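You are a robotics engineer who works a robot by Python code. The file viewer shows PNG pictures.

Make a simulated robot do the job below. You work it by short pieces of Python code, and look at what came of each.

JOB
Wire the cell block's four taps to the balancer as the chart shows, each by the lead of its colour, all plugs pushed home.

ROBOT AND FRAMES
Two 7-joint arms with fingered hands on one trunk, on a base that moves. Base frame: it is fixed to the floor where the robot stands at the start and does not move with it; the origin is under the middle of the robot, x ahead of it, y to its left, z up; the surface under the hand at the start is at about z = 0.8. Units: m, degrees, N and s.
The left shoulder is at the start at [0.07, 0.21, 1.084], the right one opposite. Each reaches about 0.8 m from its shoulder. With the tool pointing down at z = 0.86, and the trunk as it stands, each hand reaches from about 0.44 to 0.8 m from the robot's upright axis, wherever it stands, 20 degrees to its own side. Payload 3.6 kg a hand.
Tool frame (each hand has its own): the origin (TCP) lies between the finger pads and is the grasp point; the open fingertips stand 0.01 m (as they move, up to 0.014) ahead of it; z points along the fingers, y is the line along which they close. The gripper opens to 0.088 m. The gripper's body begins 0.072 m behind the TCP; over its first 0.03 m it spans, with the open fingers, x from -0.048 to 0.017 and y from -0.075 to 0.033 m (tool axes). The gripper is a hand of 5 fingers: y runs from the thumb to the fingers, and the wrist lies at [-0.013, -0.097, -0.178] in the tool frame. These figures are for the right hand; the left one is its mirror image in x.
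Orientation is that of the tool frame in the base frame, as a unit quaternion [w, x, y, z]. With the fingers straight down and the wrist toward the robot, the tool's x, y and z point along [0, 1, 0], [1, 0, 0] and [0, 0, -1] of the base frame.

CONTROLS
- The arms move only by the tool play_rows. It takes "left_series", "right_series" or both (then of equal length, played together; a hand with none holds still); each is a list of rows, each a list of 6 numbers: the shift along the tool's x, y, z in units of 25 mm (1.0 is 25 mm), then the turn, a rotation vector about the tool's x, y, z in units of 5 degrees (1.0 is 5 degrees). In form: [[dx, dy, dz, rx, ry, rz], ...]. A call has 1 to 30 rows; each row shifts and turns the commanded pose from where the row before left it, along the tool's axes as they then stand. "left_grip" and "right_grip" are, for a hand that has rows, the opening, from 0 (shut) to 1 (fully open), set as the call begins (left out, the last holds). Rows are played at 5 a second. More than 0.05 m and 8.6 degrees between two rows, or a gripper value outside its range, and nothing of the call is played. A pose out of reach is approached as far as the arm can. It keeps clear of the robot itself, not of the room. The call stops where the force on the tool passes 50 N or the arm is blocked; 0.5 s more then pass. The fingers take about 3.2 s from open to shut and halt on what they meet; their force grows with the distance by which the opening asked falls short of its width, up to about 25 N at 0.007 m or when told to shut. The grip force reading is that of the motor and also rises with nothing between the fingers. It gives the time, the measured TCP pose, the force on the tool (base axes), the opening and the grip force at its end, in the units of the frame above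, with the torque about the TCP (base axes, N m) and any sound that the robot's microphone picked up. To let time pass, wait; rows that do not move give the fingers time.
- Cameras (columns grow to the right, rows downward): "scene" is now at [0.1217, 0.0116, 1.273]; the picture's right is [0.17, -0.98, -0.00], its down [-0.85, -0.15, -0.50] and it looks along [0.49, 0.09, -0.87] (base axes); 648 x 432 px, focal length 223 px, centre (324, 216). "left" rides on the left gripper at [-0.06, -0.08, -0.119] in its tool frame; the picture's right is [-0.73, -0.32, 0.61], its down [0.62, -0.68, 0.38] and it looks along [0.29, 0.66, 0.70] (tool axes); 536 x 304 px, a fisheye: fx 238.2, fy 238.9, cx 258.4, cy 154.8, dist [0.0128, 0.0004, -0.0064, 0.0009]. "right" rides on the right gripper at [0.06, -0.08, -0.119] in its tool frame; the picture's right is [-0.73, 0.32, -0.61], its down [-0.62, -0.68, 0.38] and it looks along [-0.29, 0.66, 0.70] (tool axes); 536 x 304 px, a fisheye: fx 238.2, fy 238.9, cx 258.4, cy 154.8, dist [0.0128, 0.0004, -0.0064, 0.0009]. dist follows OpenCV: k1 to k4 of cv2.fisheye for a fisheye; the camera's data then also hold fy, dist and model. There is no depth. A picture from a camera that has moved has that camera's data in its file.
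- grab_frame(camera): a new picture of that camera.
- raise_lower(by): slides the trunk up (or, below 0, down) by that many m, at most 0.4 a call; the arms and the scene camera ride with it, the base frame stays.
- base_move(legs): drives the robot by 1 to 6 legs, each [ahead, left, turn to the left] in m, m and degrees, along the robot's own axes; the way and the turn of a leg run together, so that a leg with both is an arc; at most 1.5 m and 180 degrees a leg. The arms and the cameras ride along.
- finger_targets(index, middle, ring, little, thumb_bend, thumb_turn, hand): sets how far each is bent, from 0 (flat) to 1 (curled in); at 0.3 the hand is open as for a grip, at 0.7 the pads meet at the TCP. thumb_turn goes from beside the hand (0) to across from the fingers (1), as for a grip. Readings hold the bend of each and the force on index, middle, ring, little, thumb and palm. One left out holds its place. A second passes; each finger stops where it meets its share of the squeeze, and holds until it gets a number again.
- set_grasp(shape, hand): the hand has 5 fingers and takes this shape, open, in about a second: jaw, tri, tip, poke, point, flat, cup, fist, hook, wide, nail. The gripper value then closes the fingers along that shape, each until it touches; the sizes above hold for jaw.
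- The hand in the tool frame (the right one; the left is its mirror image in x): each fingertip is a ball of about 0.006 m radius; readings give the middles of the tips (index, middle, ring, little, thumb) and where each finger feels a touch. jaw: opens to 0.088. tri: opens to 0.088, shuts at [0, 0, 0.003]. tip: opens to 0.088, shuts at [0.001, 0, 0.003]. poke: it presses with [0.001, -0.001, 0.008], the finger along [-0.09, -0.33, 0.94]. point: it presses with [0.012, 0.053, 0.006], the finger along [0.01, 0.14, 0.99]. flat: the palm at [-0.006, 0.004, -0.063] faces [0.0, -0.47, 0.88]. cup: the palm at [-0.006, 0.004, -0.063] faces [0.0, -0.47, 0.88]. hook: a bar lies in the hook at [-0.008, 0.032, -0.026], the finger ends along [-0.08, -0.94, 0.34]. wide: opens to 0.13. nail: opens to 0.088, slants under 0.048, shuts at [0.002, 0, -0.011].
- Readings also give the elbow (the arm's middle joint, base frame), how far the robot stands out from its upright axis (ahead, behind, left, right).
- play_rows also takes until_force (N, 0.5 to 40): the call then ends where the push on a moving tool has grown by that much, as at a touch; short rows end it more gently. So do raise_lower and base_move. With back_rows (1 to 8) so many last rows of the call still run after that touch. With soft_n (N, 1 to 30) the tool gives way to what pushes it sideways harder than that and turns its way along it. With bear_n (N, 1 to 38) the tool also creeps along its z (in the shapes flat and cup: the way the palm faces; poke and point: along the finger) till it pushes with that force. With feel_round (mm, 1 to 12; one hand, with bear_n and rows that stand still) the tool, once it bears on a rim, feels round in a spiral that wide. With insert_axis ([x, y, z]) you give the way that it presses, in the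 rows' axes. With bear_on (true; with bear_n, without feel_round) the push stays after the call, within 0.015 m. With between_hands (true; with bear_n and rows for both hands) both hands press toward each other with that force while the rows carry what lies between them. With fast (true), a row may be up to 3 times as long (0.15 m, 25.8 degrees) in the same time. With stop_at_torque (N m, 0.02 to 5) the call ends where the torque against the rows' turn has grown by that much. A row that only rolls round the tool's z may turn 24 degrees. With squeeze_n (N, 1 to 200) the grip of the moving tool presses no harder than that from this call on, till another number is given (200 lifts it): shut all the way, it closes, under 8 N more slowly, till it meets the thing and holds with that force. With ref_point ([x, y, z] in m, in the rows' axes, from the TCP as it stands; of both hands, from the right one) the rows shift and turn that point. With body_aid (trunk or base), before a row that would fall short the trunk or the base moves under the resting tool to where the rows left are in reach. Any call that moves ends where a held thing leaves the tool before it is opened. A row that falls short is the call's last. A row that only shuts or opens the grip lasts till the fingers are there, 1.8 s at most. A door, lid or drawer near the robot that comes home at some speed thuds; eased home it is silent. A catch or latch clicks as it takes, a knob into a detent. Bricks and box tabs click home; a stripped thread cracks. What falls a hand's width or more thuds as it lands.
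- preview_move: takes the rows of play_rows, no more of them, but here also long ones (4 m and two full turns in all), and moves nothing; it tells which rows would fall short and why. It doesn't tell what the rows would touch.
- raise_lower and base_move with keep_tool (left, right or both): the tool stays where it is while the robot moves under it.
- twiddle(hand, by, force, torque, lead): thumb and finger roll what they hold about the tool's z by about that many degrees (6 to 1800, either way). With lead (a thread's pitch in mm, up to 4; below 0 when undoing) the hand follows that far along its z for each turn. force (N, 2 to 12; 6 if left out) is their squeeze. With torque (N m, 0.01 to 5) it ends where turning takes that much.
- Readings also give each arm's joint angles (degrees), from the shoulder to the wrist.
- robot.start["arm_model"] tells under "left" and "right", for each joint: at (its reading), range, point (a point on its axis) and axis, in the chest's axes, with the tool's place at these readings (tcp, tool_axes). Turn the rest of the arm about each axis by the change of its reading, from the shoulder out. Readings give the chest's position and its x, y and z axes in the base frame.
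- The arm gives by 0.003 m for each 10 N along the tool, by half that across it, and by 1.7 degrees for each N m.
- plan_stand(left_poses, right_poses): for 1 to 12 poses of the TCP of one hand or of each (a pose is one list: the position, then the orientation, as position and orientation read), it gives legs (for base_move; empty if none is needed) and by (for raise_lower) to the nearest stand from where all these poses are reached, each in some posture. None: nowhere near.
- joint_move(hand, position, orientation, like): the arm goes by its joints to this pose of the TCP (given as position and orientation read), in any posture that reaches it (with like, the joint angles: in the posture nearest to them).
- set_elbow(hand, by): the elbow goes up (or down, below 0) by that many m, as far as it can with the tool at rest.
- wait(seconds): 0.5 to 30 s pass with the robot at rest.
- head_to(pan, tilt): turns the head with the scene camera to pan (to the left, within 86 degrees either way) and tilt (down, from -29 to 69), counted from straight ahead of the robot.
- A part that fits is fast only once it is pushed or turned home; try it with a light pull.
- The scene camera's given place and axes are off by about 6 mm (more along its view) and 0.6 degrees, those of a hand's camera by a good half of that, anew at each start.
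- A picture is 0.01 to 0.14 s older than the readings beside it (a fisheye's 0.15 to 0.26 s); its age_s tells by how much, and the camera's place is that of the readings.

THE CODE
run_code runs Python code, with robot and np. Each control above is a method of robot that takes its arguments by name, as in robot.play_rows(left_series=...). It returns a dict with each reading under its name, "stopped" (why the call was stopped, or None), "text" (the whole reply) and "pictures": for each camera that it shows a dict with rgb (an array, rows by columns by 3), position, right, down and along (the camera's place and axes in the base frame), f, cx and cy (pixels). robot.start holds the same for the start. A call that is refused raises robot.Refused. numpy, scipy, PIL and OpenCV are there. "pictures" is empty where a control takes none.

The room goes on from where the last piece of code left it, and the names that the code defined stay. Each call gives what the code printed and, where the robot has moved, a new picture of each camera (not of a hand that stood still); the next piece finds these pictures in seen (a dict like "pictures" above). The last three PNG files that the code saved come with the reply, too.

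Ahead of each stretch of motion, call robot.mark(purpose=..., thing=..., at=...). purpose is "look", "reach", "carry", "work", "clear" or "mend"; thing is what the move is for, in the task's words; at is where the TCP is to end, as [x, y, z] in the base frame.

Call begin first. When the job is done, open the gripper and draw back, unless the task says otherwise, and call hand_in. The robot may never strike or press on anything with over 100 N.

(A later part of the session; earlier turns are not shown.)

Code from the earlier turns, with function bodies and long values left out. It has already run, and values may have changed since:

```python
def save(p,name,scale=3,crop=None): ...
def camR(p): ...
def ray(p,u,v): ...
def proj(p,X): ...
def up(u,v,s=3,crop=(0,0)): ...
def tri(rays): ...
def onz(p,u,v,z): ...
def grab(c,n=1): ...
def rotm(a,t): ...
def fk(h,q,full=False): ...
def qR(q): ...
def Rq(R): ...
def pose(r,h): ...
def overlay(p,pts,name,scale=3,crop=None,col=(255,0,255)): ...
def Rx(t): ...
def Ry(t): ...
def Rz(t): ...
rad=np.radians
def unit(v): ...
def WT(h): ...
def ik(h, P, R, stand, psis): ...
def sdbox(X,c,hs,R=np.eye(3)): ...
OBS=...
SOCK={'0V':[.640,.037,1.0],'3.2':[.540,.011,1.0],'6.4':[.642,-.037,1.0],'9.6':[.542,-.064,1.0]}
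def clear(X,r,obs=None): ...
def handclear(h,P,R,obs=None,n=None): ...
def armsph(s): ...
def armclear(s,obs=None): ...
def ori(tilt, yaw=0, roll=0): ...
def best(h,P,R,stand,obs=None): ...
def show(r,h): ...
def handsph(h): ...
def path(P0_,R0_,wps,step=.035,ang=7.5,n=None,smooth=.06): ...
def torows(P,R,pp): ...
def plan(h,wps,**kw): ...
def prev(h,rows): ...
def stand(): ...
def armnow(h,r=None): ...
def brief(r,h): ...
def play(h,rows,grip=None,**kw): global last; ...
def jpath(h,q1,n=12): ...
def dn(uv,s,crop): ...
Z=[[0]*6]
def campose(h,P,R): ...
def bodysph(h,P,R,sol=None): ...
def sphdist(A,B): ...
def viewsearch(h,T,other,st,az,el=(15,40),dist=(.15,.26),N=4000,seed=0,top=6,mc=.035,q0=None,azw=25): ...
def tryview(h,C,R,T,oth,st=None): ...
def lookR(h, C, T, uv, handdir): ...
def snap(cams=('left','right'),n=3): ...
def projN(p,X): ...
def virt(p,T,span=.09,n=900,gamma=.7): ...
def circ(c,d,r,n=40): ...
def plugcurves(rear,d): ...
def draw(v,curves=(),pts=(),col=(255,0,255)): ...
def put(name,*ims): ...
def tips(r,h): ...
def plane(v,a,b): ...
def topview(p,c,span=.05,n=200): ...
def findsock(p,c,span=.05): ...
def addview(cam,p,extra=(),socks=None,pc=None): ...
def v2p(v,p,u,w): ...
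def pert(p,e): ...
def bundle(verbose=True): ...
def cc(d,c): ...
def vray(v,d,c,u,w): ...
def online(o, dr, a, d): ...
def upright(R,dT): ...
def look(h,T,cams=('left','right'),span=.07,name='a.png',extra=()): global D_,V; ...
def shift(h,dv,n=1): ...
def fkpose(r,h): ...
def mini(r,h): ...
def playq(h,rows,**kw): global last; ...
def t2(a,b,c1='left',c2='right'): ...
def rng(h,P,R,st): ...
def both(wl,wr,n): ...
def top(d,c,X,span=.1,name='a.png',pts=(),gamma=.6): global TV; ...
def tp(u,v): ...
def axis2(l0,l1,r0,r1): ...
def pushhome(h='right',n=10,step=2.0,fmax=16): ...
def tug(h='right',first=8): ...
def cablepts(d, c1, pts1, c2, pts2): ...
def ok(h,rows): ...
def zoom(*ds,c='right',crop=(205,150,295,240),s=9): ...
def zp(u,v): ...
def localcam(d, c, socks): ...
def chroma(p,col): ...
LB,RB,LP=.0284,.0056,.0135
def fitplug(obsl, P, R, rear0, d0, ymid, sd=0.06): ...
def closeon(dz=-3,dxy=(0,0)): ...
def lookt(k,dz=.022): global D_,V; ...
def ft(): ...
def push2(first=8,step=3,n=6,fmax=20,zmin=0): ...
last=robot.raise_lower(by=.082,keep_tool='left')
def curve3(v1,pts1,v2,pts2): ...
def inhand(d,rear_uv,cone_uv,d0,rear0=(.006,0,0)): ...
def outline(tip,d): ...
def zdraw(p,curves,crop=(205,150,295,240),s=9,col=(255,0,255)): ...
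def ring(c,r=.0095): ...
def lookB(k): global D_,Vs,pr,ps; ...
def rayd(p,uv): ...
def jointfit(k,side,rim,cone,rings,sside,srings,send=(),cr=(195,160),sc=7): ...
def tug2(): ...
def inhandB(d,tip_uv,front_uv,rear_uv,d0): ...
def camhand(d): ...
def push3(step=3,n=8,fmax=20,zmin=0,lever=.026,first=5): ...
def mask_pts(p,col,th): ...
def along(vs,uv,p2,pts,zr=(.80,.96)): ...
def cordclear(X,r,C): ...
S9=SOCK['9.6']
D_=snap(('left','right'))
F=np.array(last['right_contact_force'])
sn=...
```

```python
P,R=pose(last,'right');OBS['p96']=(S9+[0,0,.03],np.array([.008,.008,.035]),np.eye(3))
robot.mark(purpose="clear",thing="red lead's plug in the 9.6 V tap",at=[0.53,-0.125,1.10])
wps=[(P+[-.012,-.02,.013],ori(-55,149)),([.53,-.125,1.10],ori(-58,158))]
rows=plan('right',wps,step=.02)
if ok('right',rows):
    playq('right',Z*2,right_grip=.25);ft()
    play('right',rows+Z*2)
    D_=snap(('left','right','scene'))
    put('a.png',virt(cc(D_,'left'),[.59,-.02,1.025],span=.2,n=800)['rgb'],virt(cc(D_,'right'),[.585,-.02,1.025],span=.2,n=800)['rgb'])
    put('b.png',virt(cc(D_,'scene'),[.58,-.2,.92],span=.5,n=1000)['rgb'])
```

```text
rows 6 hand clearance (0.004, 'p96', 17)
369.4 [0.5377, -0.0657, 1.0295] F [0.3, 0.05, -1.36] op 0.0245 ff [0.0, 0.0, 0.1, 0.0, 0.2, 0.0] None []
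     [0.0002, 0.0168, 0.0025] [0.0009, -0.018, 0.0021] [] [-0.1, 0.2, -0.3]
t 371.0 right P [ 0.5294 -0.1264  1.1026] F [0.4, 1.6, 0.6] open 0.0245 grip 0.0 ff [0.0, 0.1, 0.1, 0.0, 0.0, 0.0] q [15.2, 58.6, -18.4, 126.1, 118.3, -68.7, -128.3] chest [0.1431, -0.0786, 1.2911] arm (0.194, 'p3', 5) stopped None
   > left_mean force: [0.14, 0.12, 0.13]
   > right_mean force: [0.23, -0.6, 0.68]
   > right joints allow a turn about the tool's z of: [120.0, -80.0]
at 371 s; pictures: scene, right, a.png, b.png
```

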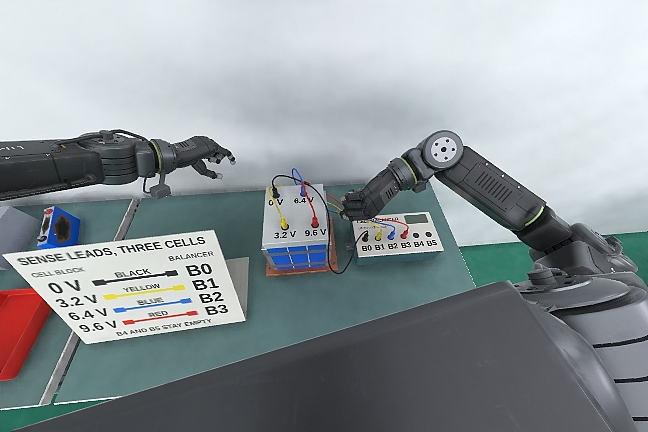

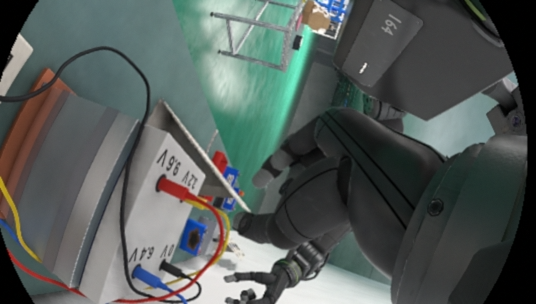

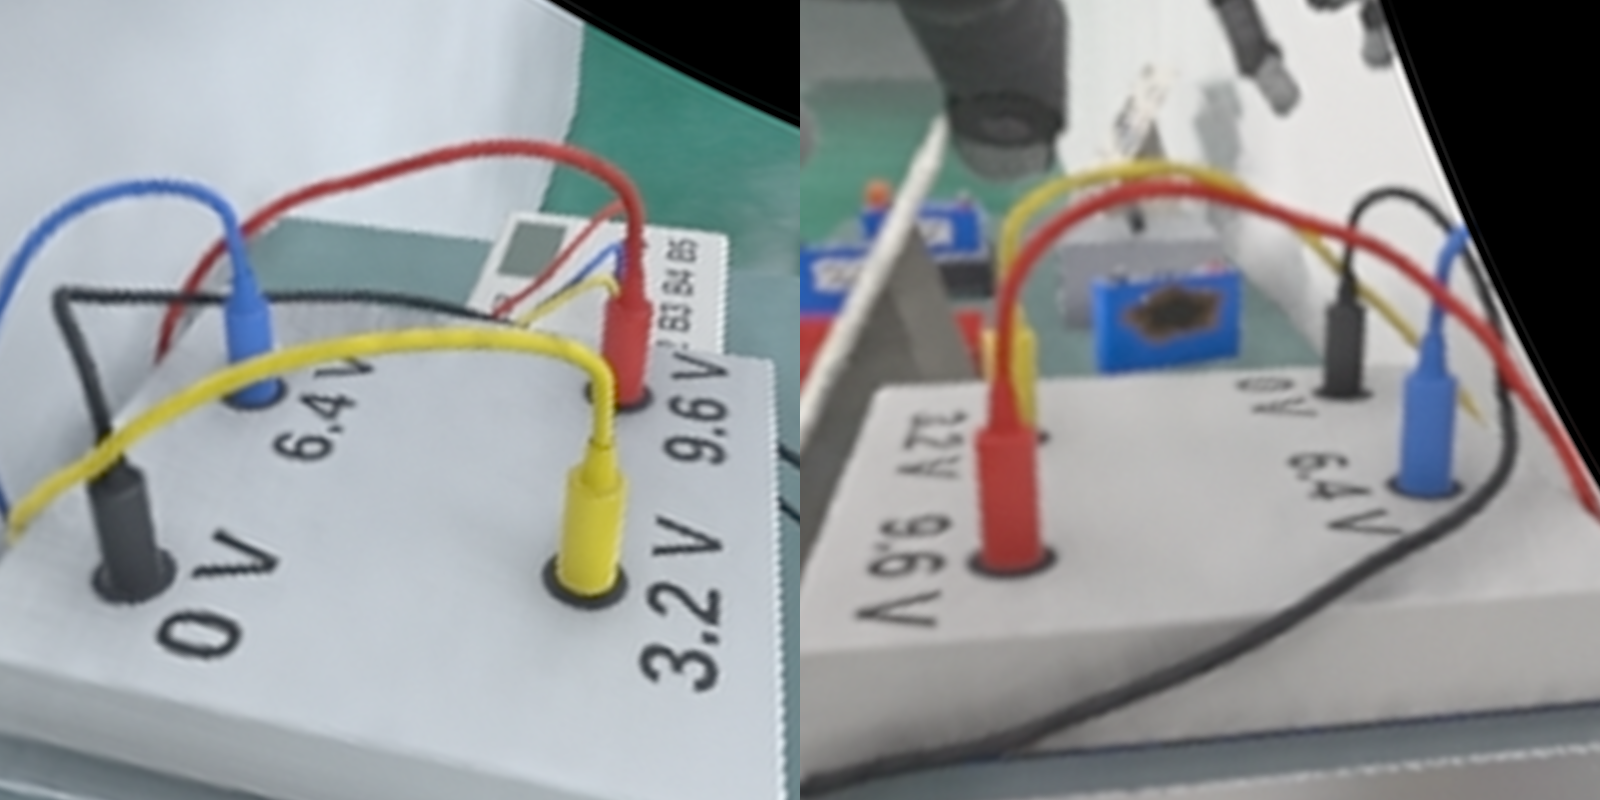

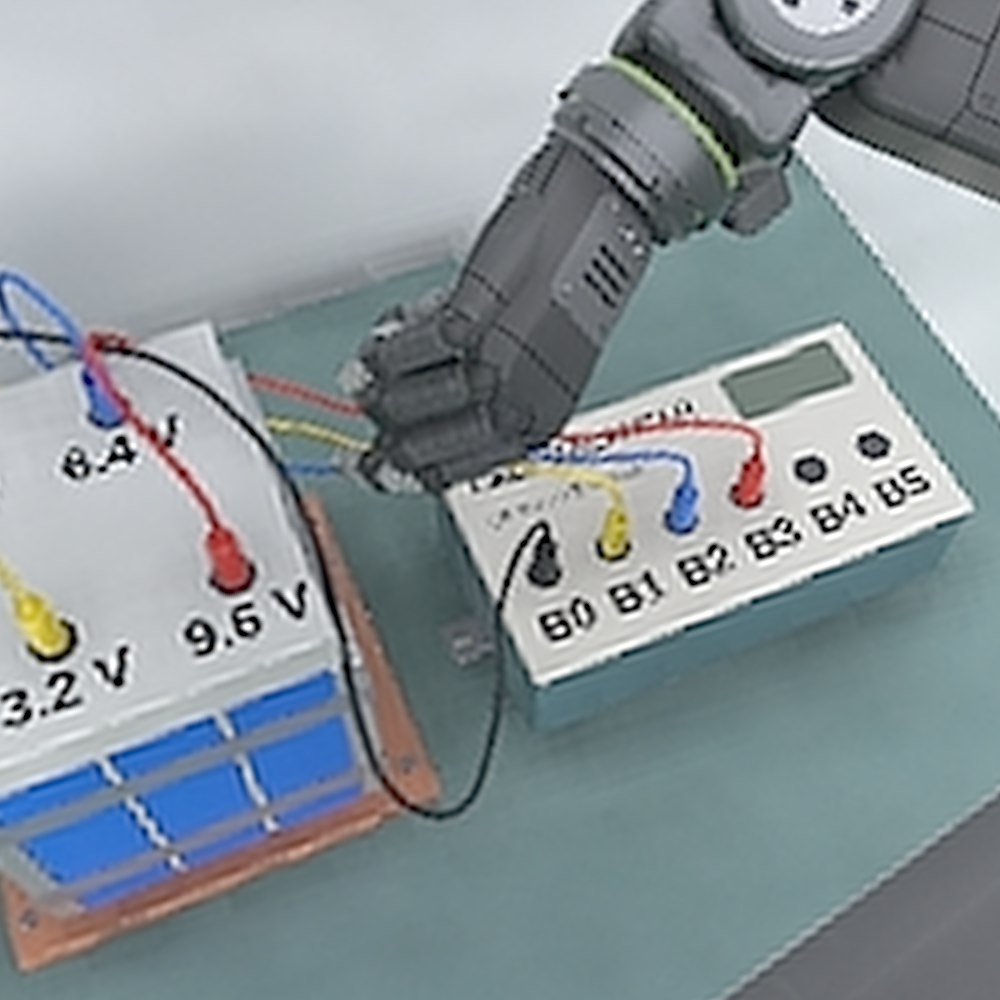

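```python
L=shift('left',[-10,50,110],5);Rr=shift('right',[35,-70,100],5)
t=robot.preview_move(left_series=L,right_series=Rr)['text'];print(t)
if 'every row is in reach' in t:
    robot.mark(purpose="clear",thing="the wired cell block and balancer",at=[0.565,-0.196,1.2])
    last=robot.play_rows(left_series=L+Z*2,right_series=Rr+Z*2,left_grip=1,right_grip=1);brief(last,'right');brief(last,'left')
    D_=snap(('left','right','scene'))
    put('a.png',virt(cc(D_,'scene'),[.58,-.17,.92],span=.55,n=900)['rgb'],virt(cc(D_,'scene'),[.42,.33,.93],span=.5,n=900)['rgb'])
    ps=localcam(D_,'scene',['B4']);put('b.png',draw(virt(ps,SOCK['B2']+[0,.02,.015],span=.2,n=900),[o for k in(SOCK['B1']*2-SOCK['B2'],SOCK['B1'],SOCK['B2'],SOCK['B3']) for o in outline(k-[0,0,LP],np.array([0,0,-1.]))[1:4:2]]))
```

```text
every row is in reach
left fingertips at the last pose, as now bent (base frame): [[0.658, 0.176, 1.215], [0.638, 0.211, 1.246], [0.644, 0.223, 1.252], [0.648, 0.231, 1.256], [0.631, 0.207, 1.199]]
right fingertips at the last pose, as now bent (base frame): [[0.549, -0.187, 1.2], [0.556, -0.225, 1.229], [0.559, -0.224, 1.244], [0.56, -0.224, 1.256], [0.581, -0.201, 1.2]]
t 372.9 right P [ 0.5649 -0.1964  1.202 ] F [0.0, 0.1, -0.2] open 0.0833 grip 0.2 ff [0.0, 0.0, 0.1, 0.0, 0.1, 0.0] q [29.5, 73.9, -17.6, 117.5, 140.8, -76.1, -132.4] chest [0.1419, -0.0797, 1.2895] arm (0.208, 'wall', 0) stopped None
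   > left_mean force: [-0.14, 0.27, 0.34]
   > right_mean force: [0.19, -0.53, 0.25]
   > left joints allow a turn about the tool's z of: [70.0, -10.0]
   > right joints allow a turn about the tool's z of: [110.0, -80.0]
t 372.9 left P [0.6441 0.1911 1.2098] F [0.7, 0.1, 0.5] open 0.0827 grip 0.1 ff [0.1, 0.0, 0.0, 0.0, 0.0, 0.1] q [137.8, 48.9, -147.1, 102.0, -1.6, 26.1, 106.1] chest [0.1419, -0.0797, 1.2895] arm (0.212, 'chart', 0) stopped None
   > left_mean force: [-0.14, 0.27, 0.34]
   > right_mean force: [0.19, -0.53, 0.25]
   > left joints allow a turn about the tool's z of: [70.0, -10.0]
   > right joints allow a turn about the tool's z of: [110.0, -80.0]
scene ['B4'] [ 0.   0.  -0.  -0.2  0.1  0.1]
at 373 s; pictures: scene, right, left, a.png, b.png
```

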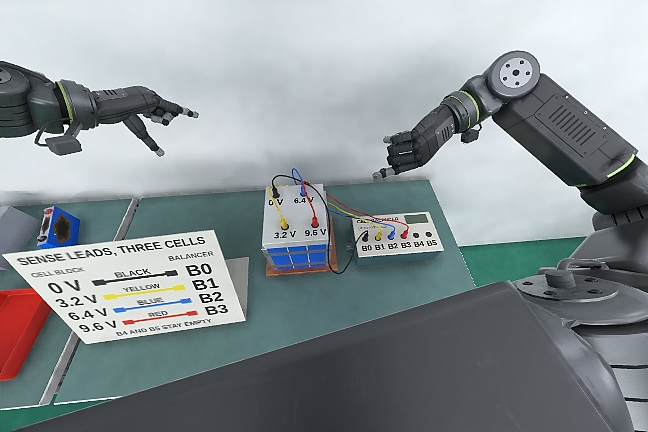

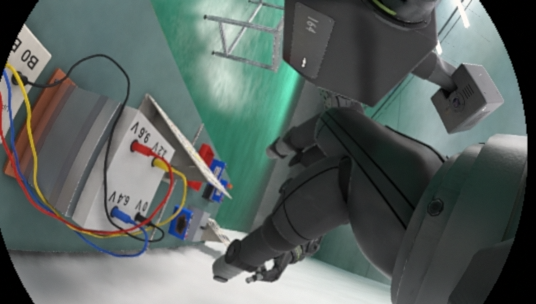

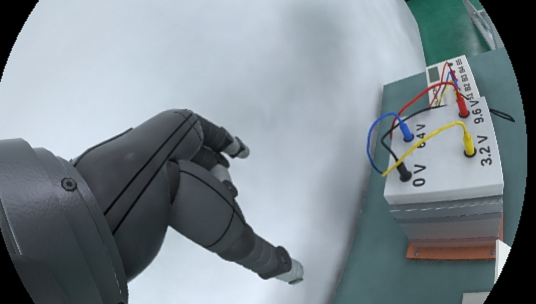

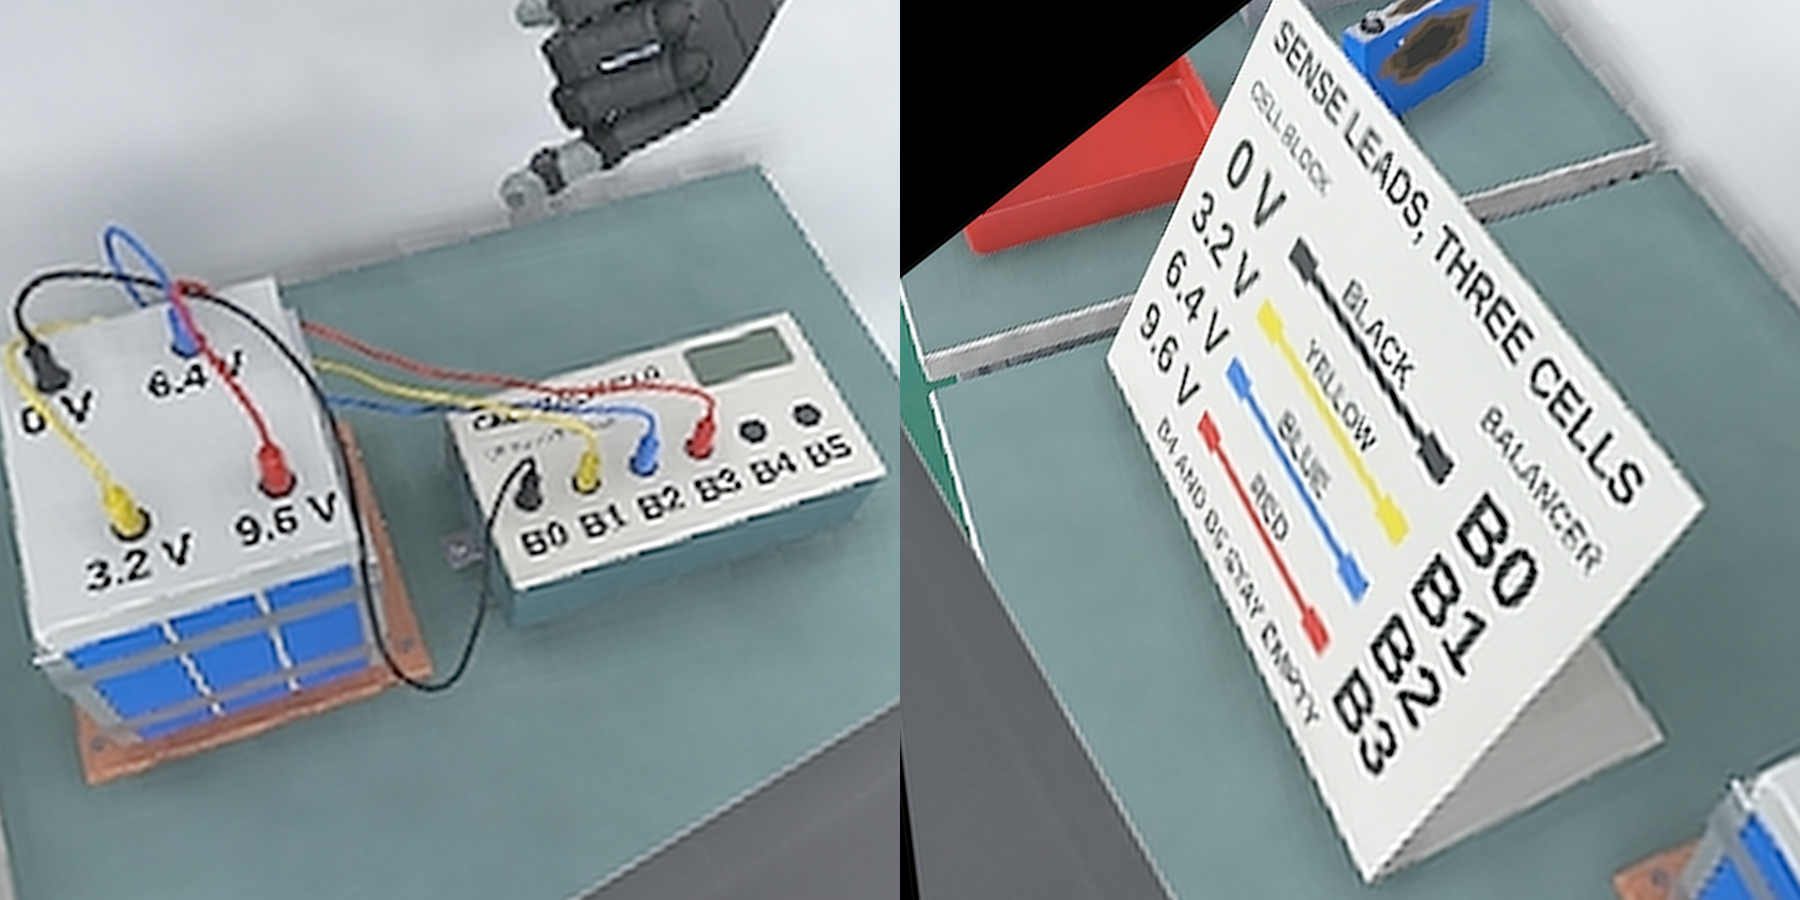

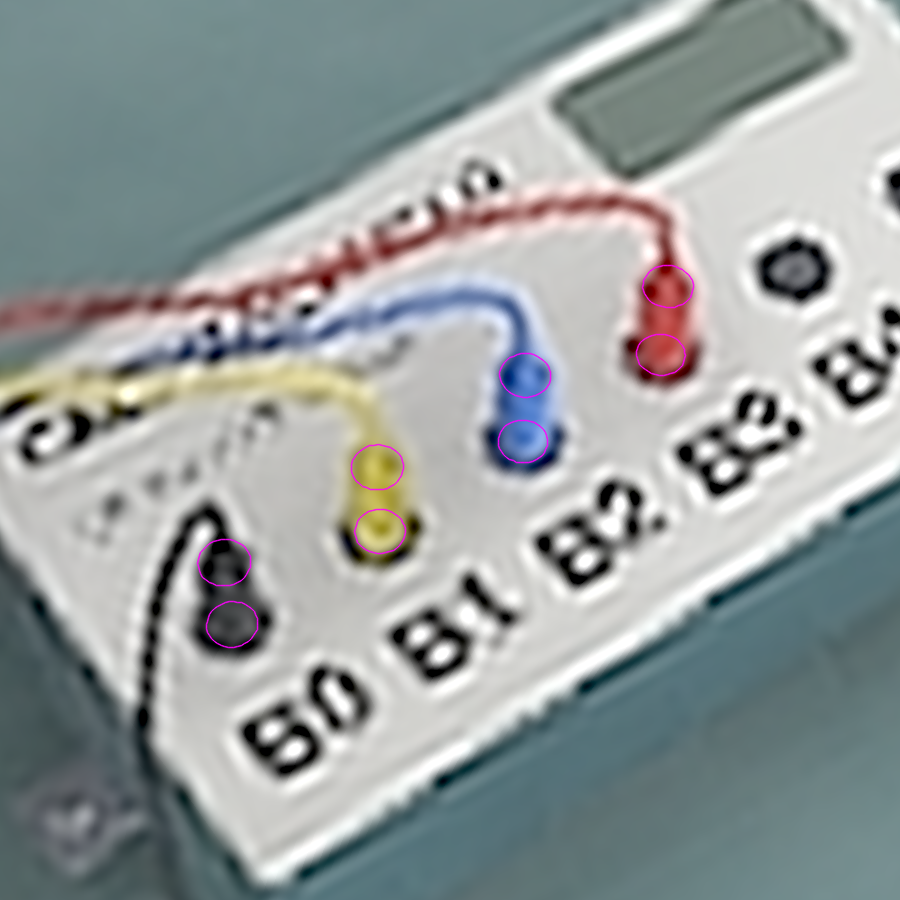

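Request:
hand_in()

```text
Handed in.
```

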